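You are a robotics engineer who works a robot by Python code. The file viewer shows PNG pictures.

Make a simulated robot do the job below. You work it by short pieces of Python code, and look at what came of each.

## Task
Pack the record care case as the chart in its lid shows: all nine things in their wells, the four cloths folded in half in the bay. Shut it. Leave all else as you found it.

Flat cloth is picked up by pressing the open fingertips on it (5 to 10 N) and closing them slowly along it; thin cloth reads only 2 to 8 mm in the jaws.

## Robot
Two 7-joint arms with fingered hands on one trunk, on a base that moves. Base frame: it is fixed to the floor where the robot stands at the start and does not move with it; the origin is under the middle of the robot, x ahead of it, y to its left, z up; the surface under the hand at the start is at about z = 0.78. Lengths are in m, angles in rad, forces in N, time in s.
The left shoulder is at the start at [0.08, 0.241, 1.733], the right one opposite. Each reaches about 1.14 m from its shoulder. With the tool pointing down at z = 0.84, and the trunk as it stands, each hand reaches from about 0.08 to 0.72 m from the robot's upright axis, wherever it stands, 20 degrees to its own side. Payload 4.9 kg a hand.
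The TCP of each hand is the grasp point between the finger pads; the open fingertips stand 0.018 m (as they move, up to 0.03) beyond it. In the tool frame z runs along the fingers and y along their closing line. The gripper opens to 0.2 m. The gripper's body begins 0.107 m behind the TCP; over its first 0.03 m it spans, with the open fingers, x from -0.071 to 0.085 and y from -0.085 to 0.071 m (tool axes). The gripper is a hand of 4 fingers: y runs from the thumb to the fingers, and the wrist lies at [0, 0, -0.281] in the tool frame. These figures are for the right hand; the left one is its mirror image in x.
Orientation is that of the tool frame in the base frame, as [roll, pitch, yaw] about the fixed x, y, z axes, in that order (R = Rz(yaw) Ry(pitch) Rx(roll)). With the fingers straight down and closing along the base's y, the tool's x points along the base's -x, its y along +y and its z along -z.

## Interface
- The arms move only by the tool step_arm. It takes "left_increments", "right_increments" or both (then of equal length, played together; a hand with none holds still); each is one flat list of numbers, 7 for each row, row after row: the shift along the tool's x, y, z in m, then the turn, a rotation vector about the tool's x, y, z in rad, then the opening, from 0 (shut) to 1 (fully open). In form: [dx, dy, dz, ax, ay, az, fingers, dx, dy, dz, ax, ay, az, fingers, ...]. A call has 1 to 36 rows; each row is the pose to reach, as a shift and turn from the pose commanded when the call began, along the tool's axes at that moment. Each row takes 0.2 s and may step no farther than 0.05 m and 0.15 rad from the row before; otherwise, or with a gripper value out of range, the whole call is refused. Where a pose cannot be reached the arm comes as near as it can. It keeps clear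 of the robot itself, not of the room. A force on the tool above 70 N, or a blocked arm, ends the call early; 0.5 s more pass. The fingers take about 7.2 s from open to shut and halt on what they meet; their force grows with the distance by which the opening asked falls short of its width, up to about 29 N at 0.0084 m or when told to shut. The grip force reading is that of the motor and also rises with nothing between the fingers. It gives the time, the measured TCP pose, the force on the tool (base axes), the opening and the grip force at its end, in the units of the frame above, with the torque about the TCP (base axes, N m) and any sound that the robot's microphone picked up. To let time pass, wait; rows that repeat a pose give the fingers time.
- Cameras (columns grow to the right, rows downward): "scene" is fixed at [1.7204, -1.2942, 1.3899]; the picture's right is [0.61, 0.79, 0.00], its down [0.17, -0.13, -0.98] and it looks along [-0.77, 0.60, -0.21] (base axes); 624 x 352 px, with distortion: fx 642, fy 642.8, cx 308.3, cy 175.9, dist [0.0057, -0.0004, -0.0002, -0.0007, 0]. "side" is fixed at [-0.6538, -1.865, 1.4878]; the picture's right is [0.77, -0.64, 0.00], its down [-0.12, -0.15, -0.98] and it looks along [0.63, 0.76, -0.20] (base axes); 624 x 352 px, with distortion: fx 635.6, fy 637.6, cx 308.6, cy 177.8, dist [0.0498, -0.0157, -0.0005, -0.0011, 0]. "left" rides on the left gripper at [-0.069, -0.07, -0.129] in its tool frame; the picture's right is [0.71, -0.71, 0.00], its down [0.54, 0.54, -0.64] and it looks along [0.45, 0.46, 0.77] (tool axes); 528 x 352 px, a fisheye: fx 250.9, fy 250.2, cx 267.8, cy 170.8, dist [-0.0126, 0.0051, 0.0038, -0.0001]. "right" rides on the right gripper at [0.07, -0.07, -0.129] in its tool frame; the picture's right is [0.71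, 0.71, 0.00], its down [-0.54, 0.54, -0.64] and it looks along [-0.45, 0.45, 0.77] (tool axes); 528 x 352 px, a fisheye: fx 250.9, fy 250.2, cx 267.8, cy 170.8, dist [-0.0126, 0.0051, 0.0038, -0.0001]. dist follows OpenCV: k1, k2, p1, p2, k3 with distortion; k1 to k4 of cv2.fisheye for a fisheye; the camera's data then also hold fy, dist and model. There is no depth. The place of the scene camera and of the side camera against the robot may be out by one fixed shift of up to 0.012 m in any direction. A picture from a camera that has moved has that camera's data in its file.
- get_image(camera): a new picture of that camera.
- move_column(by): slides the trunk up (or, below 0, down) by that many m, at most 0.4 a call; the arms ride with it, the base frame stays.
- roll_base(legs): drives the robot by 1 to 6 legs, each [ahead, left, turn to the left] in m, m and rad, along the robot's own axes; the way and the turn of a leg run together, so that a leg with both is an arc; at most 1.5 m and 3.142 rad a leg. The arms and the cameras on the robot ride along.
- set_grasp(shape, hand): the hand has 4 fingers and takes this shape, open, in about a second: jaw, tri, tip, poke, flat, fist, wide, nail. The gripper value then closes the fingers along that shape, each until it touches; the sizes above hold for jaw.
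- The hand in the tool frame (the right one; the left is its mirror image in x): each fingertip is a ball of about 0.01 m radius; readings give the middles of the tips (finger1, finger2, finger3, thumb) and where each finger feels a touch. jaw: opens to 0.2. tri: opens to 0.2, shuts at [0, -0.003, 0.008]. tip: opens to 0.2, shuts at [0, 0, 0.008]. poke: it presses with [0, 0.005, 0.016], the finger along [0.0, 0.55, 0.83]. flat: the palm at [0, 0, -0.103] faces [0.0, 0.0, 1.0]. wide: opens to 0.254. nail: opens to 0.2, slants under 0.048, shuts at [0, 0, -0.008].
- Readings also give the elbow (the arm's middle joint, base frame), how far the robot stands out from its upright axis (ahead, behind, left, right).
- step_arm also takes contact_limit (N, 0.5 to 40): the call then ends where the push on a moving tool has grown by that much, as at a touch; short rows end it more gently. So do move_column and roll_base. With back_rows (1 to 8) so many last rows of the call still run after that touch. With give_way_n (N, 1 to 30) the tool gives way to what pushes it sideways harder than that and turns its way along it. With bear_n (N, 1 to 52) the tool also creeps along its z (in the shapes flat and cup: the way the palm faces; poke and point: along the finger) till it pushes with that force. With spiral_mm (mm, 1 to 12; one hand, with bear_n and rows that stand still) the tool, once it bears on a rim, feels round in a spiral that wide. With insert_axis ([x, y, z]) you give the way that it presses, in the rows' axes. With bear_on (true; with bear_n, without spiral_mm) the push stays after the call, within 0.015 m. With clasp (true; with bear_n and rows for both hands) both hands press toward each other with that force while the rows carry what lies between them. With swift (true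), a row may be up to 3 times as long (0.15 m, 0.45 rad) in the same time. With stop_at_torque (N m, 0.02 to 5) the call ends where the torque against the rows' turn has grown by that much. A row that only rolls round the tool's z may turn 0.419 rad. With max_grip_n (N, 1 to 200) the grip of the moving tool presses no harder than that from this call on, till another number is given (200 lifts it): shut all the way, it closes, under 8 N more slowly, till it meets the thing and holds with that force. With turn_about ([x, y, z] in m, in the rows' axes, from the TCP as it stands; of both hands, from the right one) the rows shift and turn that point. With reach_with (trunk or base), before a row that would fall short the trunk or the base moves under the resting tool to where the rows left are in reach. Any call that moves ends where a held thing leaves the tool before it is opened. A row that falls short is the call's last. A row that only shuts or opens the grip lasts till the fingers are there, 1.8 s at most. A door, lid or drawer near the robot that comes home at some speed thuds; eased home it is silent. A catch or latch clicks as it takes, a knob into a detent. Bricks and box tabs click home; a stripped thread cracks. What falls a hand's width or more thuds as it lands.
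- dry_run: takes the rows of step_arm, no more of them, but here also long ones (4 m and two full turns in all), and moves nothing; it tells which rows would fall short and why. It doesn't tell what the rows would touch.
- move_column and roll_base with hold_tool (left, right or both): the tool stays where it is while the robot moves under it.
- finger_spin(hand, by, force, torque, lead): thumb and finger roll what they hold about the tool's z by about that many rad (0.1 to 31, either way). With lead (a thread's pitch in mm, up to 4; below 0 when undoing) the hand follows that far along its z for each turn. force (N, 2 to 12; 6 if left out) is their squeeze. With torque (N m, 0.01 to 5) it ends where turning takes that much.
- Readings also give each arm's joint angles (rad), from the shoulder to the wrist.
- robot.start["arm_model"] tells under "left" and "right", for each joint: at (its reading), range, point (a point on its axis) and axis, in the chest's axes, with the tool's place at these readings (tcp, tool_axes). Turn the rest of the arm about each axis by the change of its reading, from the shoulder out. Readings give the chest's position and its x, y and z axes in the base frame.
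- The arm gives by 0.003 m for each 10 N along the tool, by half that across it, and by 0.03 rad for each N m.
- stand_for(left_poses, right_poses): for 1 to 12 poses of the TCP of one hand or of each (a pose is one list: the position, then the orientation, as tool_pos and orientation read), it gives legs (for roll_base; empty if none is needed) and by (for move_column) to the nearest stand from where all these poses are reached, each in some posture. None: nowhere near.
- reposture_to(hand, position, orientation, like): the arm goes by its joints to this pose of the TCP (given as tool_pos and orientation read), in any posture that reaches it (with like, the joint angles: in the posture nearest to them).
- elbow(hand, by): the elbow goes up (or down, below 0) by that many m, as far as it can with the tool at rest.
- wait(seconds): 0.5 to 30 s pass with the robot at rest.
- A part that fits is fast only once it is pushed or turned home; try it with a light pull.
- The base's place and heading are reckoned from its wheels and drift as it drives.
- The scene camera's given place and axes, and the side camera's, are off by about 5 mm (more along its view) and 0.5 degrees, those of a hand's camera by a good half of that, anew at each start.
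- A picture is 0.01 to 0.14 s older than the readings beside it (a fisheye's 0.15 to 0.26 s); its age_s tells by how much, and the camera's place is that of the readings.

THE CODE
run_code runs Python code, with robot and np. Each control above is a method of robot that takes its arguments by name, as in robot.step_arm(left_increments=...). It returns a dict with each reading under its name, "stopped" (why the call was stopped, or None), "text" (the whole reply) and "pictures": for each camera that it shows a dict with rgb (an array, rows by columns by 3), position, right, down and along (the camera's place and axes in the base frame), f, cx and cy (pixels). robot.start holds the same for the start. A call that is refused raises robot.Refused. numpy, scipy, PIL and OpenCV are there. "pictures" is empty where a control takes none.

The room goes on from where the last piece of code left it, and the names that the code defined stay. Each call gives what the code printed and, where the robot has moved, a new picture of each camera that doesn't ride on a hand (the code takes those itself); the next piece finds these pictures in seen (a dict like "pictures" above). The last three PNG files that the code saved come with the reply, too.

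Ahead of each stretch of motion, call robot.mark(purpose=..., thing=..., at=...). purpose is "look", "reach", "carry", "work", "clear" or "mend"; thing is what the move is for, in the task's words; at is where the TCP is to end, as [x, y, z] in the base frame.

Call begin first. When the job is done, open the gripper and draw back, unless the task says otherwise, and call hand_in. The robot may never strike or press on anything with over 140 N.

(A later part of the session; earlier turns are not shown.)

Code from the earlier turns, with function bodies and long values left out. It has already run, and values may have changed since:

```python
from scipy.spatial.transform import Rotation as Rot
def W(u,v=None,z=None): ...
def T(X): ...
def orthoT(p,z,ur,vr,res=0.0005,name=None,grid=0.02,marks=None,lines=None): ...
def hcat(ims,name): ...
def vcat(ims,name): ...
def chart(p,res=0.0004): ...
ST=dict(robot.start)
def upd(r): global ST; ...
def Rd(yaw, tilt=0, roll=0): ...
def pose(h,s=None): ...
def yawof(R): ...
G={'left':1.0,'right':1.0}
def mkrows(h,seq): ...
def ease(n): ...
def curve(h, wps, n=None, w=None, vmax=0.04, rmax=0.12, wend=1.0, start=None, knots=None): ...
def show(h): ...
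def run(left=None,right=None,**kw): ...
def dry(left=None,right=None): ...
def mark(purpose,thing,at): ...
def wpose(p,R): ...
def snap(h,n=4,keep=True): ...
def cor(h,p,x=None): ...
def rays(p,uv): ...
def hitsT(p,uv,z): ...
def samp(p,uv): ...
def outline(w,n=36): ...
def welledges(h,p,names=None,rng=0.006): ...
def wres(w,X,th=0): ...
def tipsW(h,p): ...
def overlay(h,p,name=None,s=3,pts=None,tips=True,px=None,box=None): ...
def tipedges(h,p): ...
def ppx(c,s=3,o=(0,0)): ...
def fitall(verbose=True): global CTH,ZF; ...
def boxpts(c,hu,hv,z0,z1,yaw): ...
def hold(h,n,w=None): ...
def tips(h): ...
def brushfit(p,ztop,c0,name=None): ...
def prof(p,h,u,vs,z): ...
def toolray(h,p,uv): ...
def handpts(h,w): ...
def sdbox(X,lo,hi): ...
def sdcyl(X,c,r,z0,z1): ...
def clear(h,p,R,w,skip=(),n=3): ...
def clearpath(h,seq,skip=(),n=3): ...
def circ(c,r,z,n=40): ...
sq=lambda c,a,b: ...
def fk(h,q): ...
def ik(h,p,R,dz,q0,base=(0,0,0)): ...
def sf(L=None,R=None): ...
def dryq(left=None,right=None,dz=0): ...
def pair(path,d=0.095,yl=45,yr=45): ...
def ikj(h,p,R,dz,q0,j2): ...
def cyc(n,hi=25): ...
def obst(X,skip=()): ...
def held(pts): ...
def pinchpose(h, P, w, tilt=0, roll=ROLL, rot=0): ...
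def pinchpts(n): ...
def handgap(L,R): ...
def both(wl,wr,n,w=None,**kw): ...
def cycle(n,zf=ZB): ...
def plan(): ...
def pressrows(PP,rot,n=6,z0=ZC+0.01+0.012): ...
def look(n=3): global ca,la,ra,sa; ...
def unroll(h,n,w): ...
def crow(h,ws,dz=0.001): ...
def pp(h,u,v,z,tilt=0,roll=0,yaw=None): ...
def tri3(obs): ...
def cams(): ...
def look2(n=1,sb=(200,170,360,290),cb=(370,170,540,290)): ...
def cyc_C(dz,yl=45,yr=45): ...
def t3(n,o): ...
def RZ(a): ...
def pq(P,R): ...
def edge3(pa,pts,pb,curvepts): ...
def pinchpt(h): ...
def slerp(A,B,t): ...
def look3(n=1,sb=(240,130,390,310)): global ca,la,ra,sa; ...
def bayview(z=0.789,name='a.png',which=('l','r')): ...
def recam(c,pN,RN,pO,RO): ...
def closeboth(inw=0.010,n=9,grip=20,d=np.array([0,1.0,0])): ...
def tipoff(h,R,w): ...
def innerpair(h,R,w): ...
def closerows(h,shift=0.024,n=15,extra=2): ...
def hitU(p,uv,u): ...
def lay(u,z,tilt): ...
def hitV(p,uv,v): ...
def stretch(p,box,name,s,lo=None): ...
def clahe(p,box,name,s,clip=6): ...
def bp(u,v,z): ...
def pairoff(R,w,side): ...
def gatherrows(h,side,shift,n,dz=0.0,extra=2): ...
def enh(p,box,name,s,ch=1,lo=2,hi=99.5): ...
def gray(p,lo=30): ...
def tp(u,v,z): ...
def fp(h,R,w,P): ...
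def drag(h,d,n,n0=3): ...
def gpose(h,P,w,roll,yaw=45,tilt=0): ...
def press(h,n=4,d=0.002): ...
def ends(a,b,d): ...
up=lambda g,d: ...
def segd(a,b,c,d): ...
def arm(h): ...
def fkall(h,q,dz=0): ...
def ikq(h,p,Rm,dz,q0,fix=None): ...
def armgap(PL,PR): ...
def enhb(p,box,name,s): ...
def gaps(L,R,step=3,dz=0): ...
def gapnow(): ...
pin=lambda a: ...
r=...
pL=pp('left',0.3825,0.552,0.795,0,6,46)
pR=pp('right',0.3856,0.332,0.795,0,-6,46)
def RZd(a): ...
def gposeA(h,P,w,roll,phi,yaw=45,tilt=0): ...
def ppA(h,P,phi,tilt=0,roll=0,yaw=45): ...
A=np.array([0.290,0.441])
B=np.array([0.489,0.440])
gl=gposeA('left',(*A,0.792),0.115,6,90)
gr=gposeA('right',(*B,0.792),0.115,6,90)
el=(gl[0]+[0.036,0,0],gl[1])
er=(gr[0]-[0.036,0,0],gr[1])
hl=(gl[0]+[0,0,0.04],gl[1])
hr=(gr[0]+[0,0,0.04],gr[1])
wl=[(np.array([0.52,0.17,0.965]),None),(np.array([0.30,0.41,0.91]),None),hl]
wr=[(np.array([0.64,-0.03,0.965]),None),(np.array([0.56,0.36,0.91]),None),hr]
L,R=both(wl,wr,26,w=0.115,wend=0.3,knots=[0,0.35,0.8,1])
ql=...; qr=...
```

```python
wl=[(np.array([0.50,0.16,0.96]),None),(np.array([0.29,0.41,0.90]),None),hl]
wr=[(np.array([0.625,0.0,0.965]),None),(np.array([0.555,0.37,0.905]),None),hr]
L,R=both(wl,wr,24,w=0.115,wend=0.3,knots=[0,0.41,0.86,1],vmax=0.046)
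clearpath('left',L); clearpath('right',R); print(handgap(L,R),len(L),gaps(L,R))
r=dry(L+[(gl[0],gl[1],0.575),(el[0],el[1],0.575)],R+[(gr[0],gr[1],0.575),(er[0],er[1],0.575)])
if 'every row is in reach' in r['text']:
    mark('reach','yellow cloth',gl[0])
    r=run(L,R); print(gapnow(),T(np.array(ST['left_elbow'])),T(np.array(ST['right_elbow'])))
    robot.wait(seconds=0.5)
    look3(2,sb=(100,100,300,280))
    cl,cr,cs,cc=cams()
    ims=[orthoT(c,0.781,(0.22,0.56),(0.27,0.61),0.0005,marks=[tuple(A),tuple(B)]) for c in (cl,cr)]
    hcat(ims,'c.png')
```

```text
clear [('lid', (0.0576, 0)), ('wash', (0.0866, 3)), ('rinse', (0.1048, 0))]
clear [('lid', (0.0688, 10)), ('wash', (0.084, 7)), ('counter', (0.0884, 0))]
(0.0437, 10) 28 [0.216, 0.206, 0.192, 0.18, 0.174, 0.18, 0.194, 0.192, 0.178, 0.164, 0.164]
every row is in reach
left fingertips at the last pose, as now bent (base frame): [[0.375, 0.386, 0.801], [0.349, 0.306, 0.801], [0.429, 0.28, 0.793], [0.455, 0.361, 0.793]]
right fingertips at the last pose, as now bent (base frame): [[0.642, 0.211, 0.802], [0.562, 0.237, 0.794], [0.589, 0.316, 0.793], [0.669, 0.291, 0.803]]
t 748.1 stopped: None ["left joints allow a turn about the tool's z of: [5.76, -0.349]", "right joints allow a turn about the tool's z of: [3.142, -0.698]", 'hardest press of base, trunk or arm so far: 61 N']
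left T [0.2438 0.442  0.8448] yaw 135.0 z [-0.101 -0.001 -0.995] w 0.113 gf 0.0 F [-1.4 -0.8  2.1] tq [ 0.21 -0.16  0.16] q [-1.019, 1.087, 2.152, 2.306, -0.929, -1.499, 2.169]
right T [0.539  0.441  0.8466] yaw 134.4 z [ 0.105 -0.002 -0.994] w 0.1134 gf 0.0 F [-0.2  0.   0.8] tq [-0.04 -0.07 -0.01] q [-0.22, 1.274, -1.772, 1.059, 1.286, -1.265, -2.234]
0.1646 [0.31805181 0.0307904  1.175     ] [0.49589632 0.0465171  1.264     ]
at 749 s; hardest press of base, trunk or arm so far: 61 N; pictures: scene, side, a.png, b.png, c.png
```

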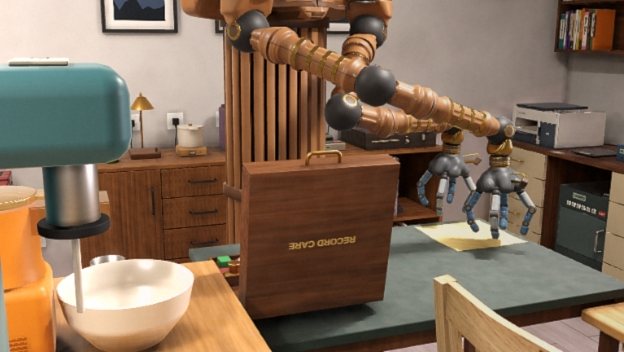

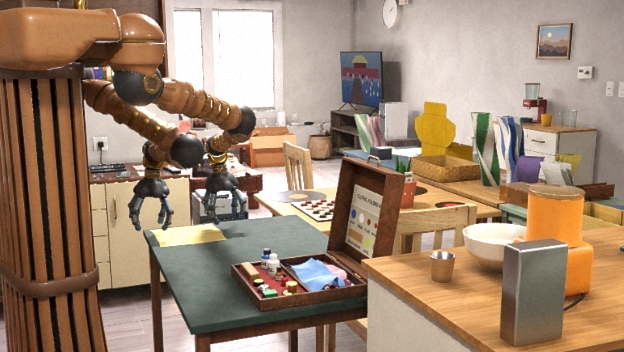

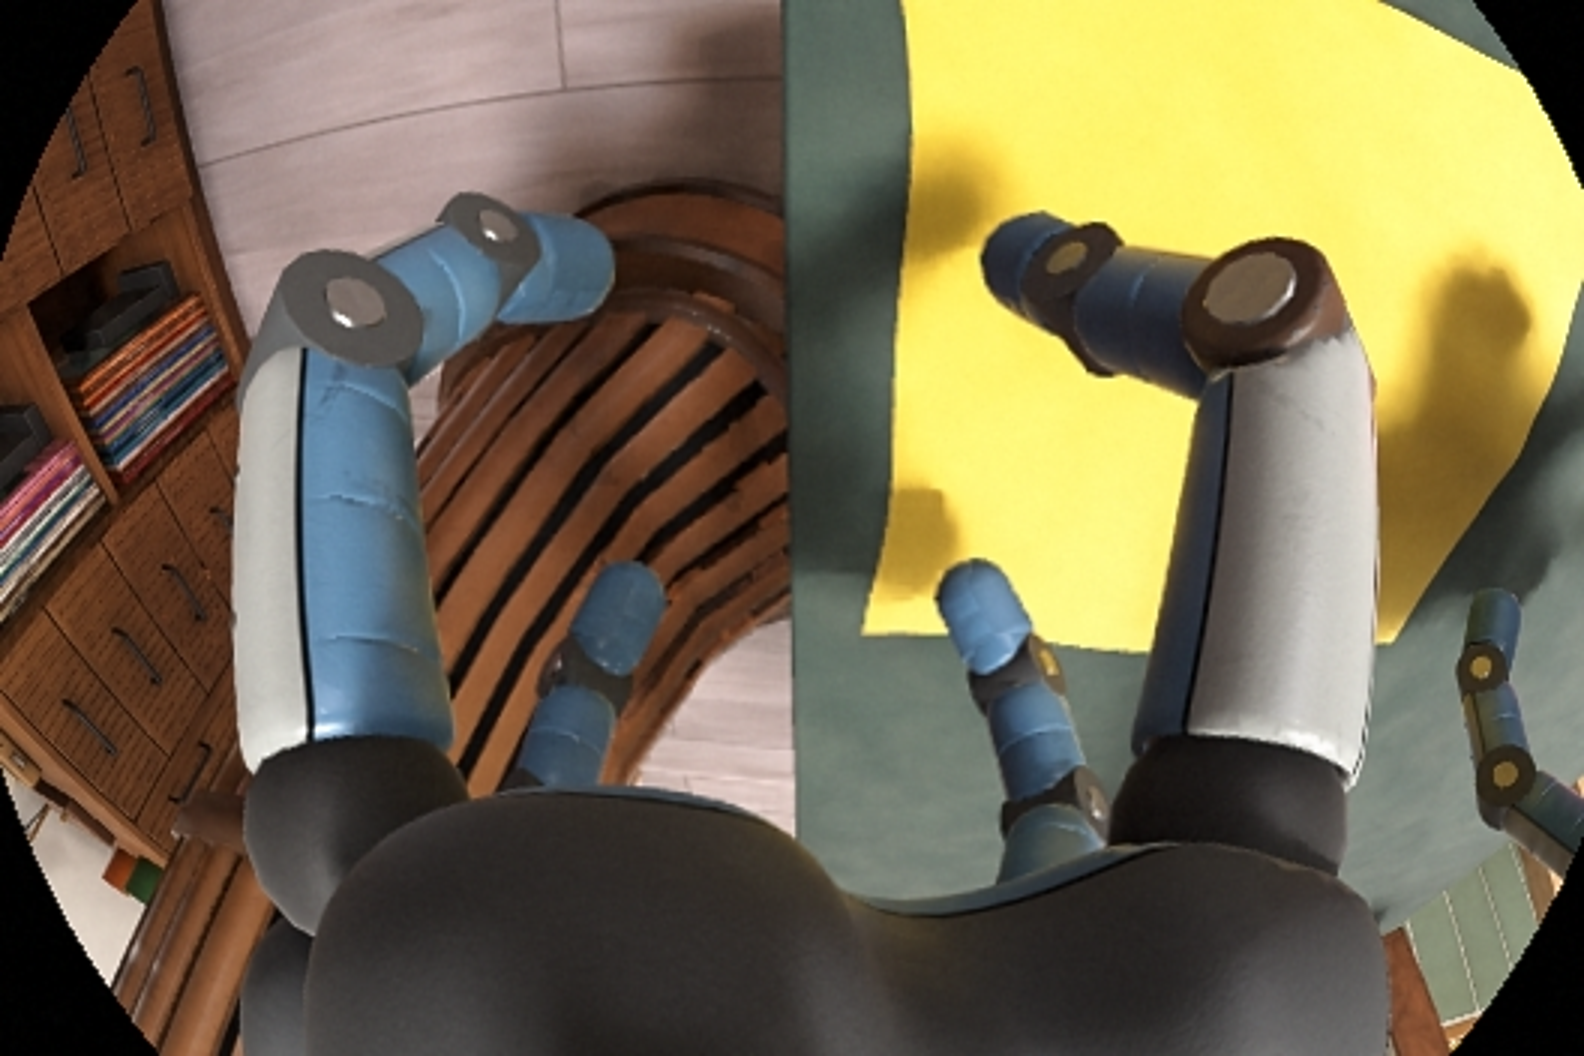

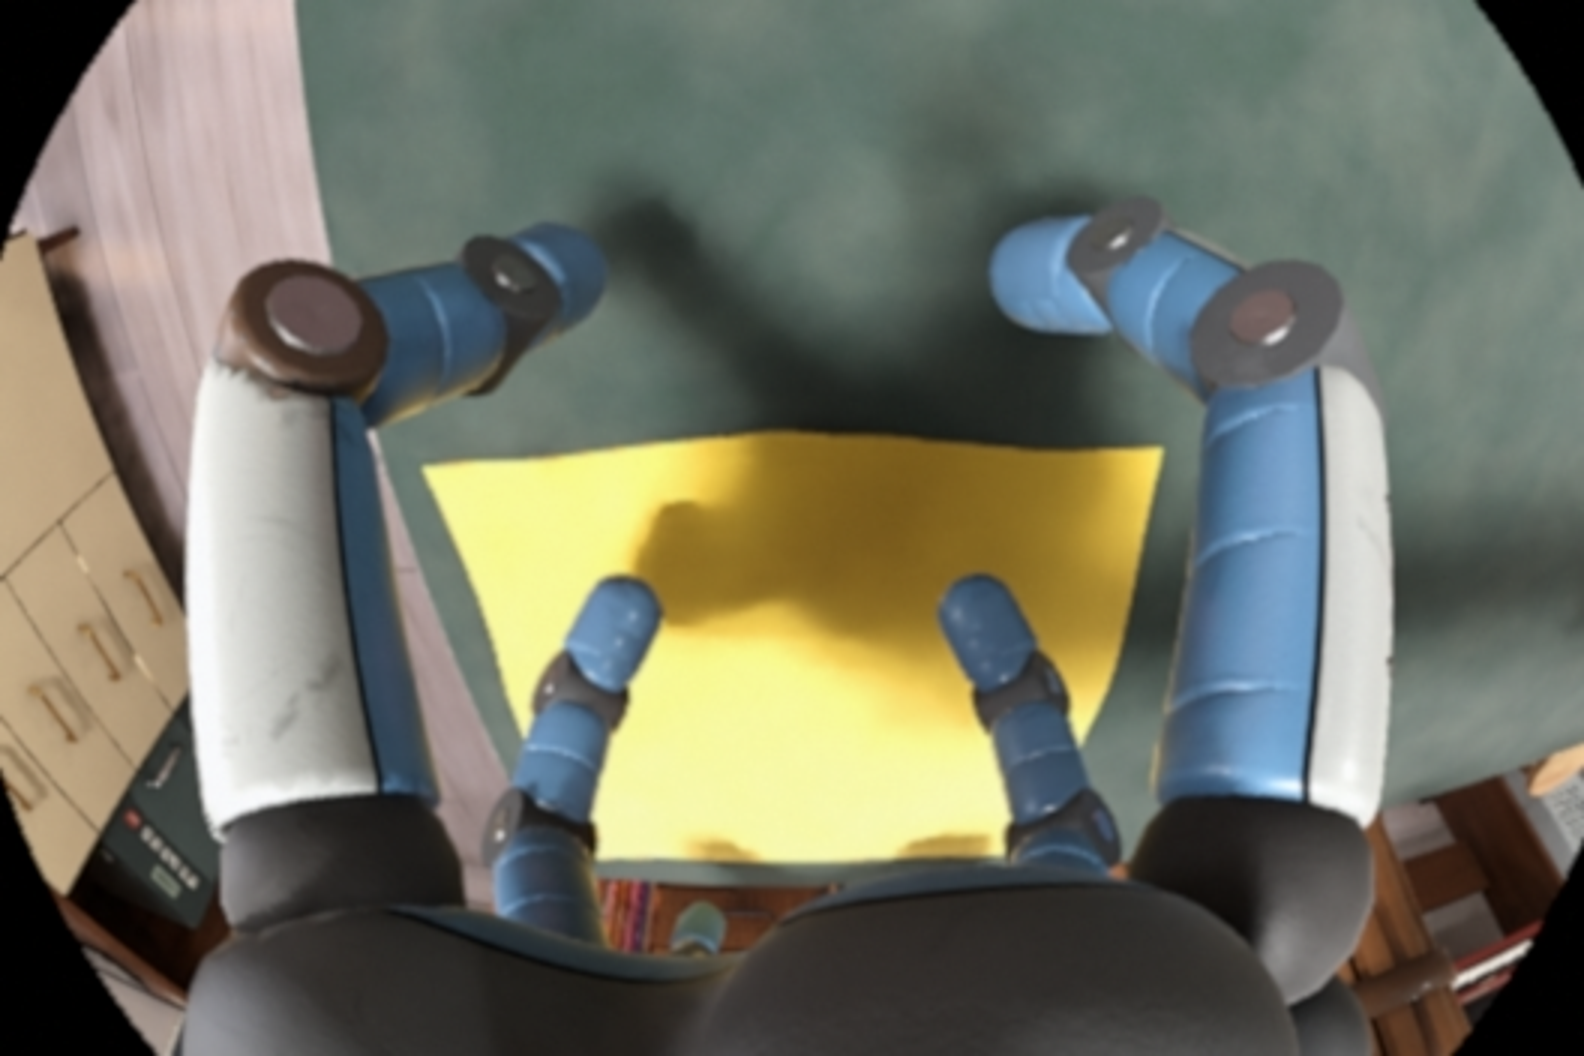

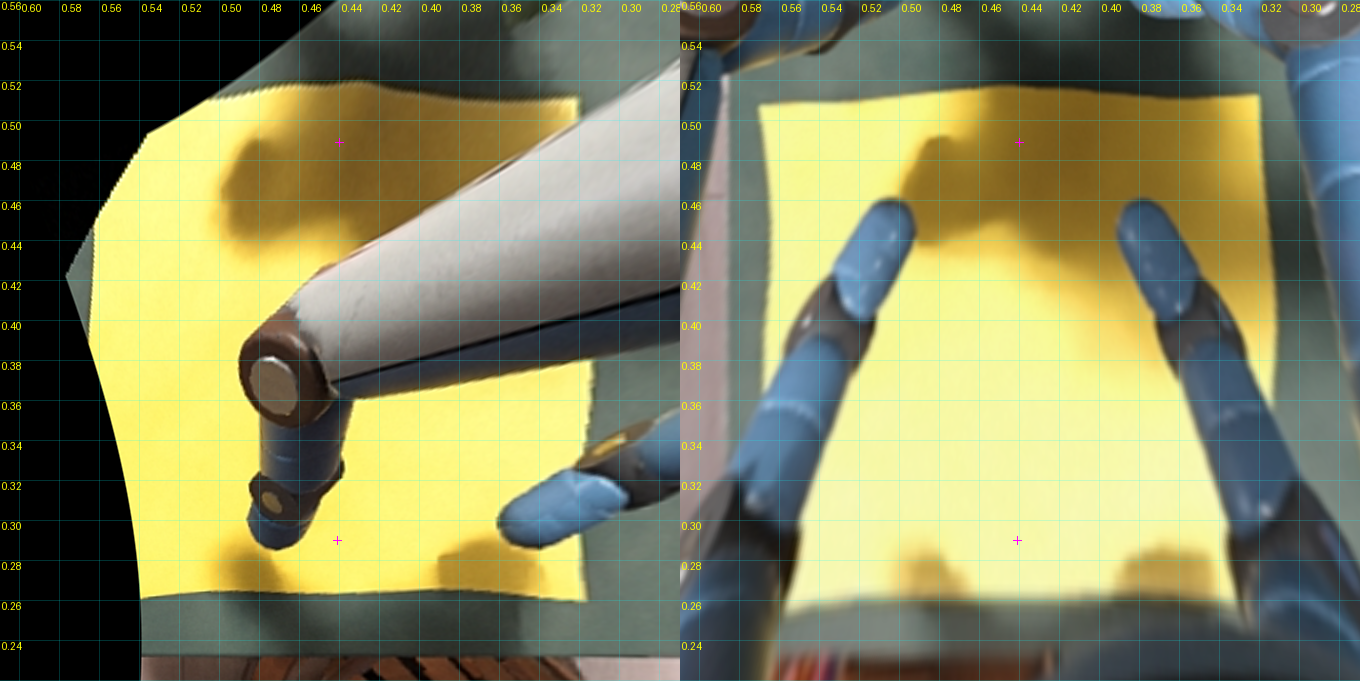

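```python
A=np.array([0.293,0.441]); B=np.array([0.485,0.444])
gl=gposeA('left',(*A,0.7945),0.114,6,90.7); gr=gposeA('right',(*B,0.7945),0.114,6,90.7,tilt=0.3)
L,R=both([gl],[gr],5)
L=[(p,Rm,G['left']) for p,Rm,g in L]; R=[(p,Rm,G['right']) for p,Rm,g in R]
r=run(L,R)
r=run(press('left'),press('right'),bear_n=7)
for h in ('left','right'): print(h,tips(h).round(4).tolist(),ST.get(h+'_touch'))
def closeA(h,shift,n,extra=2,dirv=None):
    p,Rm=pose(h); o=pose('left' if h=='right' else 'right')[0]; d=(o-p) if dirv is None else np.array(dirv,float); d[2]=0; z=Rm[:,2]; d=d-z*(d@z); d/=np.linalg.norm(d)
    return [(p+d*shift*min(1,(i+1)/n),Rm,0.0) for i in range(n+extra)]
Lr,Rr=closeA('left',0.036,20),closeA('right',0.036,20)
print(gapnow(),gaps(Lr,Rr,7),handgap([(p,Rm,0.57*(1-i/21)) for i,(p,Rm,g) in enumerate(Lr)],[(p,Rm,0.57*(1-i/21)) for i,(p,Rm,g) in enumerate(Rr)]))
```

```text
t 750.0 stopped: None ["left joints allow a turn about the tool's z of: [5.934, -0.175]", "right joints allow a turn about the tool's z of: [2.793, -0.698]", 'hardest press of base, trunk or arm so far: 61 N']
left T [0.2469 0.44   0.8073] yaw 135.5 z [-0.103 -0.002 -0.995] w 0.113 gf 0.0 F [-2.  -0.7  1.2] tq [ 0.18 -0.43  0.25] q [-1.018, 1.07, 2.21, 2.232, -0.888, -1.436, 2.204]
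right T [0.531  0.4444 0.8076] yaw 135.4 z [ 0.106  0.006 -0.994] w 0.1134 gf 0.1 F [-0.7  0.8  2.2] tq [-0.1  -0.06 -0.12] q [-0.255, 1.218, -1.773, 0.99, 1.257, -1.216, -2.265]
t 751.3 stopped: None ['left_touch: [-, -, [0.0666, -0.0054, 0.0187], -]', 'right_touch: [-, [-0.006, 0.0672, 0.0194], [-0.0668, 0.0065, 0.0199], -]', "left joints allow a turn about the tool's z of: [5.934, -0.175]", "right joints allow a turn about the tool's z of: [2.269, -0.698]", 'hardest press of base, trunk or arm so far: 61 N']
left T [0.2464 0.4403 0.8043] yaw 135.6 z [-0.102 -0.    -0.995] w 0.113 gf 0.0 F [-2.6 -0.4  6.1] tq [ 0.13 -0.62  0.27] q [-1.018, 1.068, 2.215, 2.225, -0.881, -1.428, 2.208]
right T [0.5318 0.4448 0.8041] yaw 135.4 z [ 0.099  0.007 -0.995] w 0.1134 gf 0.0 F [-0.5  0.4  6.6] tq [-0.14  0.18 -0.14] q [-0.262, 1.211, -1.768, 0.969, 1.26, -1.213, -2.281]
tips [[-0.0659, -0.0002, 0.0078], [0.0001, 0.0663, 0.0082], [0.0662, 0.0008, 0.0083], [0.0006, -0.0659, 0.0073]]
left [[0.1988, 0.4864, 0.8013], [0.1996, 0.3927, 0.8009], [0.2922, 0.3935, 0.7913], [0.2918, 0.4871, 0.7923]] [None, None, [0.0666, -0.0054, 0.0187], None]
tips [[0.0666, -0.0004, 0.0077], [0.0001, 0.0663, 0.0082], [-0.067, -0.0002, 0.0082], [0.0003, -0.0675, 0.0077]]
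right [[0.5801, 0.3985, 0.8009], [0.4864, 0.3975, 0.791], [0.4851, 0.492, 0.7915], [0.5798, 0.4928, 0.8015]] [None, [-0.006, 0.0672, 0.0194], [-0.0668, 0.0065, 0.0199], None]
0.1496 [0.148, 0.145, 0.141, 0.138, 0.138] (0.0572, 19)
at 751 s; hardest press of base, trunk or arm so far: 61 N; pictures: scene, side
```

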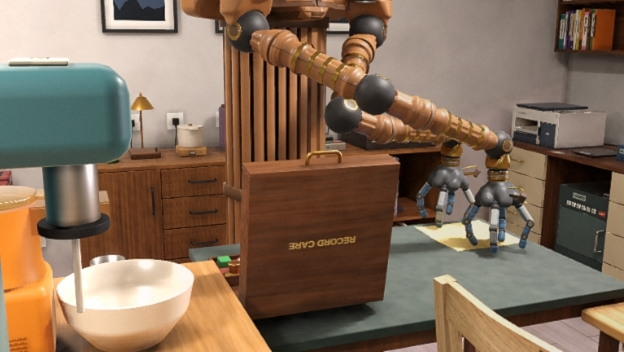

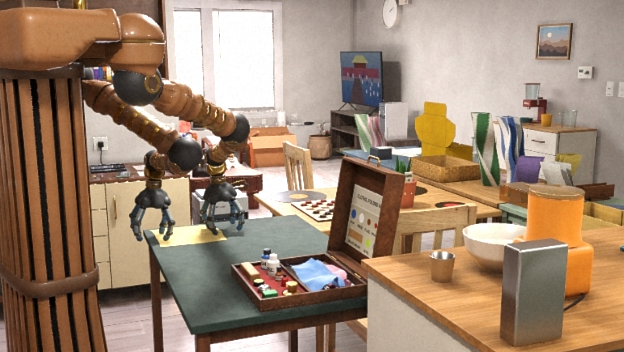

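```python
dR=Rot.from_rotvec([-np.radians(0.55),0,0]).as_matrix()
Lr=[(p,dR@Rm,g) for p,Rm,g in closeA('left',0.036,20)]; Rr=closeA('right',0.036,20)
r=dry(Lr,Rr)
mark('work','yellow cloth: pinch up',Lr[-1][0])
r=run(Lr,Rr,bear_n=7,max_grip_n=12)
for h in ('left','right'): print(h,tips(h).round(4).tolist(),ST.get(h+'_touch'))
print(gapnow())
robot.wait(seconds=0.5)
look3(2,sb=(130,170,250,280))
```

```text
every row is in reach
left fingertips at the last pose, as now bent (base frame): [[0.373, 0.39, 0.795], [0.345, 0.301, 0.796], [0.434, 0.273, 0.786], [0.462, 0.362, 0.785]]
right fingertips at the last pose, as now bent (base frame): [[0.641, 0.209, 0.795], [0.552, 0.238, 0.785], [0.579, 0.328, 0.786], [0.669, 0.3, 0.796]]
t 756.2 stopped: None ["left joints allow a turn about the tool's z of: [5.934, 0.0]", "right joints allow a turn about the tool's z of: [0.698, -0.698]", 'hardest press of base, trunk or arm so far: 61 N']
left T [0.2821 0.44   0.8044] yaw 135.5 z [-0.103 -0.011 -0.995] w 0.0 gf 8.3 F [-1.3  0.2 14.6] tq [-0.42 -0.26 -0.02] q [-0.995, 1.093, 2.161, 2.159, -0.946, -1.414, 2.269]
right T [0.4966 0.4439 0.8022] yaw 135.4 z [ 0.107  0.005 -0.994] w 0.0 gf 12.2 F [0.6 0.9 8.9] tq [-0.07  0.07 -0.2 ] q [-0.262, 1.203, -1.775, 1.051, 1.22, -1.232, -2.19]
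tips [[-0.0084, -0.0019, 0.0122], [-0.0002, 0.0097, 0.0133], [0.01, -0.0001, 0.012], [-0.0003, -0.0194, 0.0101]]
left [[0.2762, 0.4471, 0.7927], [0.2739, 0.4331, 0.792], [0.2881, 0.433, 0.7918], [0.2944, 0.454, 0.7928]] [None, None, [0.0666, -0.0054, 0.0187], None]
tips [[0.0077, -0.0004, 0.0113], [0.0015, 0.0182, 0.0092], [-0.0105, -0.0001, 0.0094], [-0.0002, -0.0111, 0.0101]]
right [[0.5036, 0.4388, 0.7916], [0.486, 0.4299, 0.7917], [0.4903, 0.4514, 0.7921], [0.5053, 0.452, 0.793]] [None, [-0.006, 0.0672, 0.0194], [-0.0668, 0.0065, 0.0199], None]
0.1333
at 757 s; hardest press of base, trunk or arm so far: 61 N; pictures: scene, side, a.png, b.png, c.png
```

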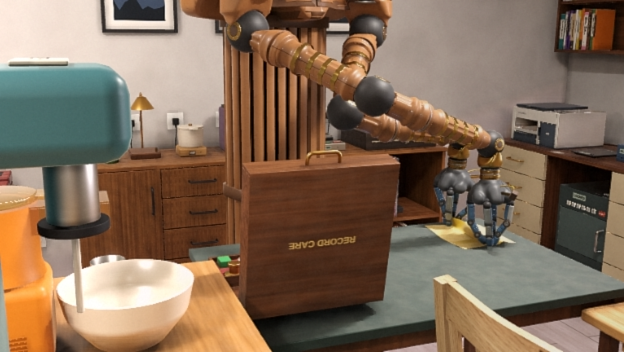

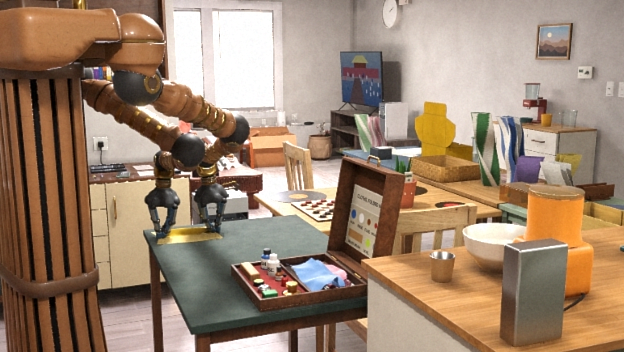

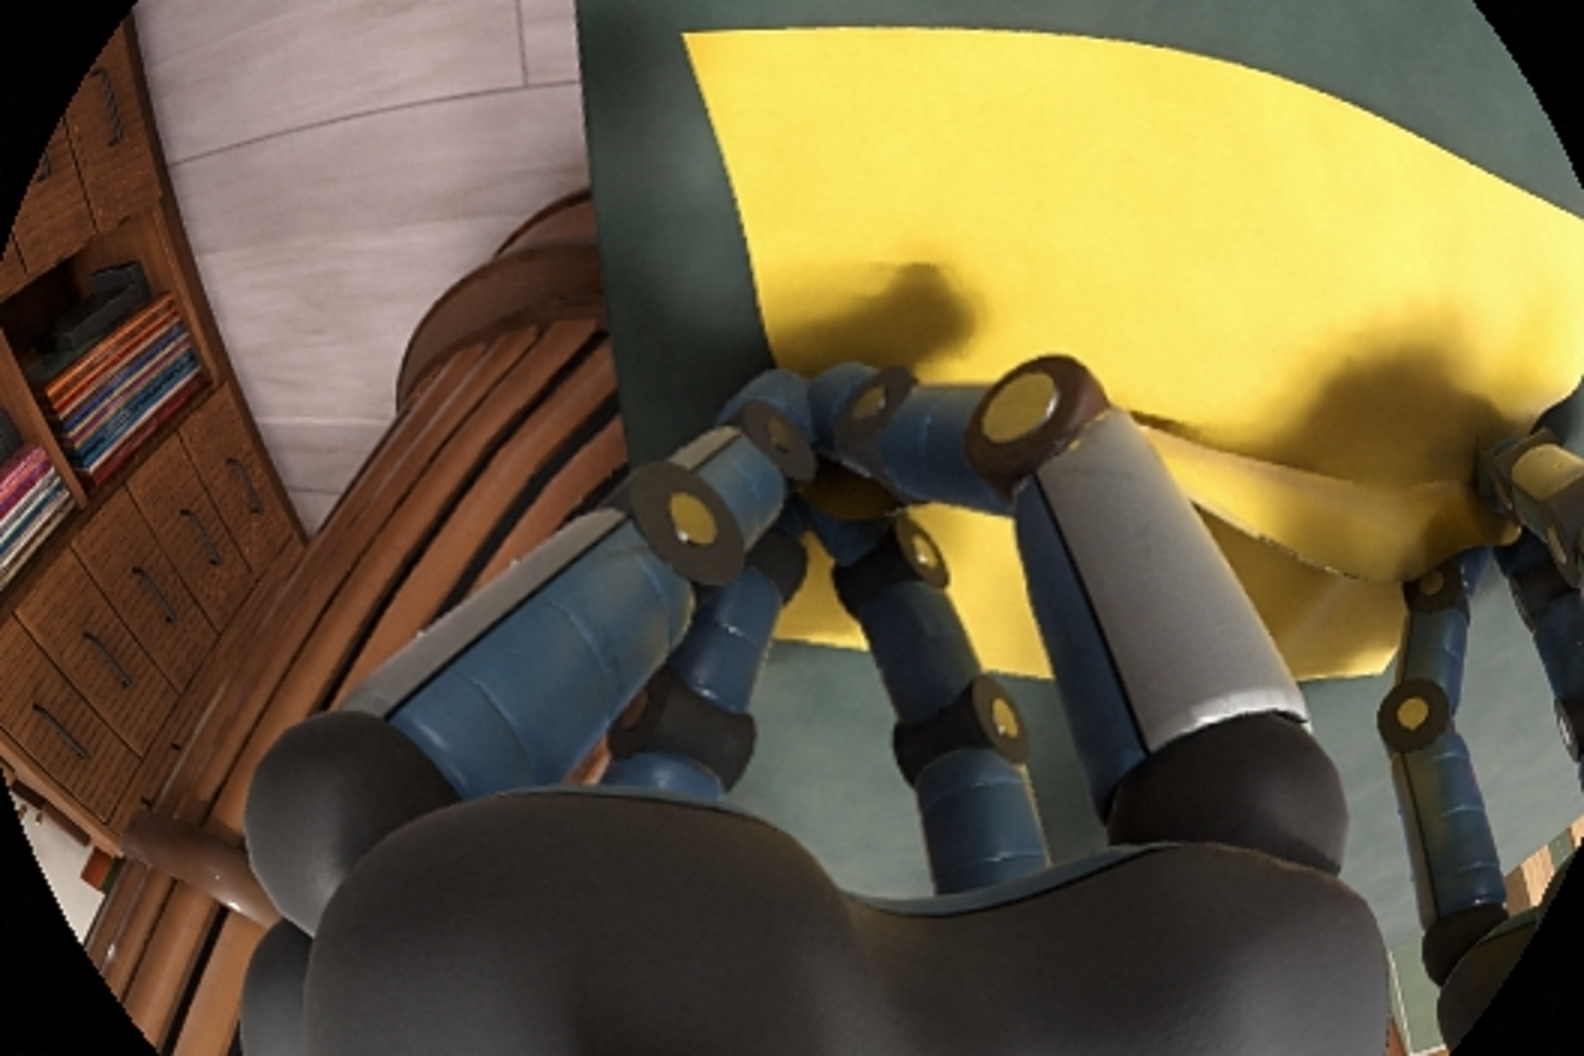

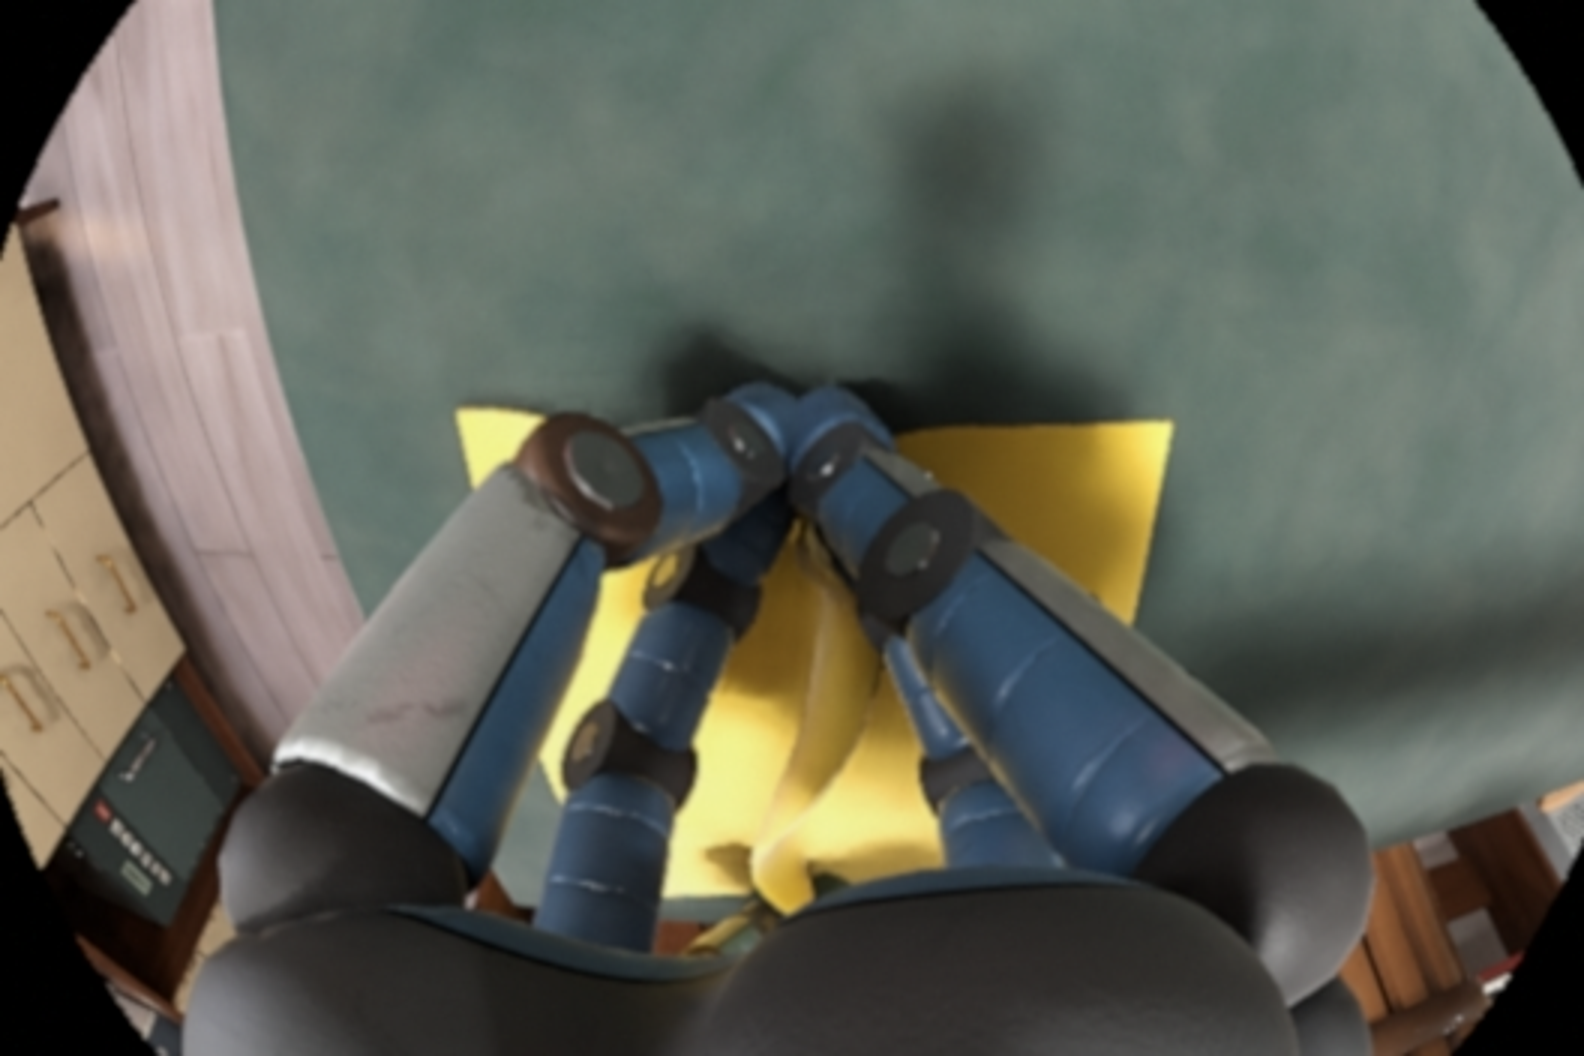

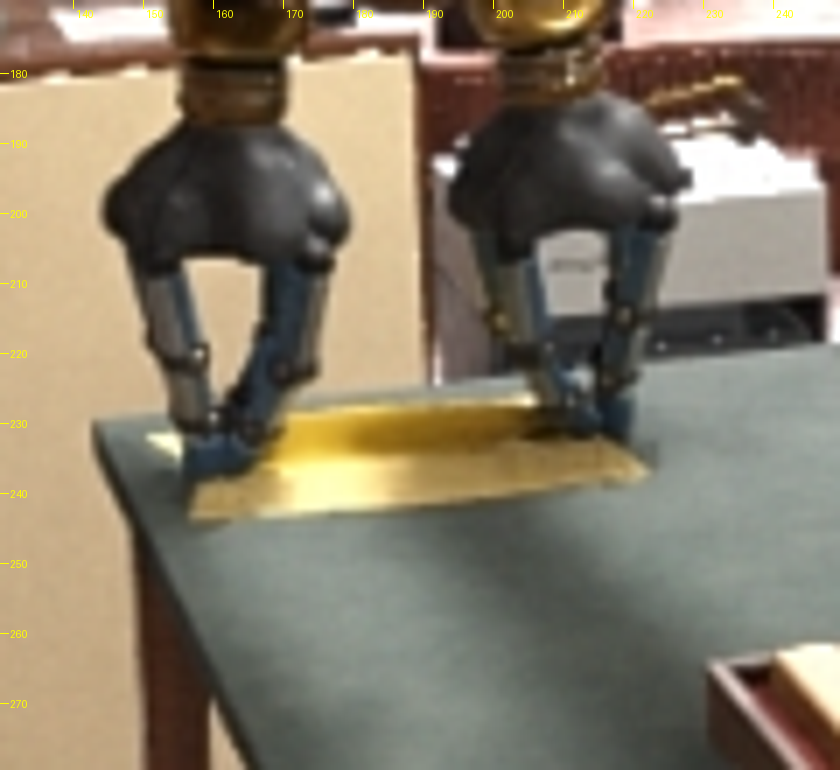

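```python
pl,pr=pinchpt('left'),pinchpt('right'); print(pl,pr,np.linalg.norm(pl-pr))
def pairA(c,z,phi,sep,tilt=0,roll=0,yawl=45,yawr=45):
    d=RZd(phi)@np.array([0,sep/2,0]); c=np.array([c[0],c[1],z])
    return ppA('left',c+d,phi,tilt,roll,yawl),ppA('right',c-d,phi,tilt,-roll,yawr)
ks=[pairA((0.3895,0.442),0.83,90.8,0.211,0,3),pairA((0.391,0.44),0.89,90,0.209,0,0),pairA((0.40,0.43),0.955,85,0.208,0,0)]
L,R=both([k[0] for k in ks],[k[1] for k in ks],20,knots=[0,0.28,0.62,1])
print(gaps(L,R),handgap(L,R))
r=dry(L,R)
if 'every row is in reach' in r['text']:
    mark('carry','yellow cloth',L[-1][0])
    r=run(L,R); print(gapnow())
    robot.wait(seconds=0.5)
    look3(2,sb=(130,140,250,260))
```

```text
[0.28130829 0.43992998 0.79644333] [0.49749129 0.44393317 0.79424594] 0.2162312270314762
[0.134, 0.134, 0.136, 0.137, 0.14, 0.144, 0.148, 0.149] (0.0573, 0)
every row is in reach
left fingertips at the last pose, as now bent (base frame): [[0.418, 0.333, 0.947], [0.411, 0.322, 0.947], [0.422, 0.315, 0.949], [0.432, 0.331, 0.951]]
right fingertips at the last pose, as now bent (base frame): [[0.611, 0.236, 0.947], [0.592, 0.237, 0.95], [0.605, 0.254, 0.95], [0.618, 0.247, 0.949]]
t 761.4 stopped: None ["left joints allow a turn about the tool's z of: [5.236, -0.175]", "right joints allow a turn about the tool's z of: [2.443, -0.873]", 'hardest press of base, trunk or arm so far: 61 N']
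left T [0.2966 0.4384 0.9583] yaw 130.1 z [-0.006  0.004 -1.   ] w 0.0 gf 12.0 F [-1.3 -0.6 -0.5] tq [ 0.19 -0.29 -0.13] q [-0.997, 1.208, 1.902, 2.428, -1.089, -1.632, 2.053]
right T [0.5038 0.42   0.9591] yaw 130.5 z [ 0.001  0.005 -1.   ] w 0.0 gf 12.1 F [-0.1  0.7 -0.1] tq [-0.19 -0.02 -0.15] q [-0.098, 1.354, -1.653, 1.323, 1.374, -1.436, -2.091]
0.1515
at 767 s; hardest press of base, trunk or arm so far: 61 N; pictures: scene, side, a.png, b.png, c.png
```

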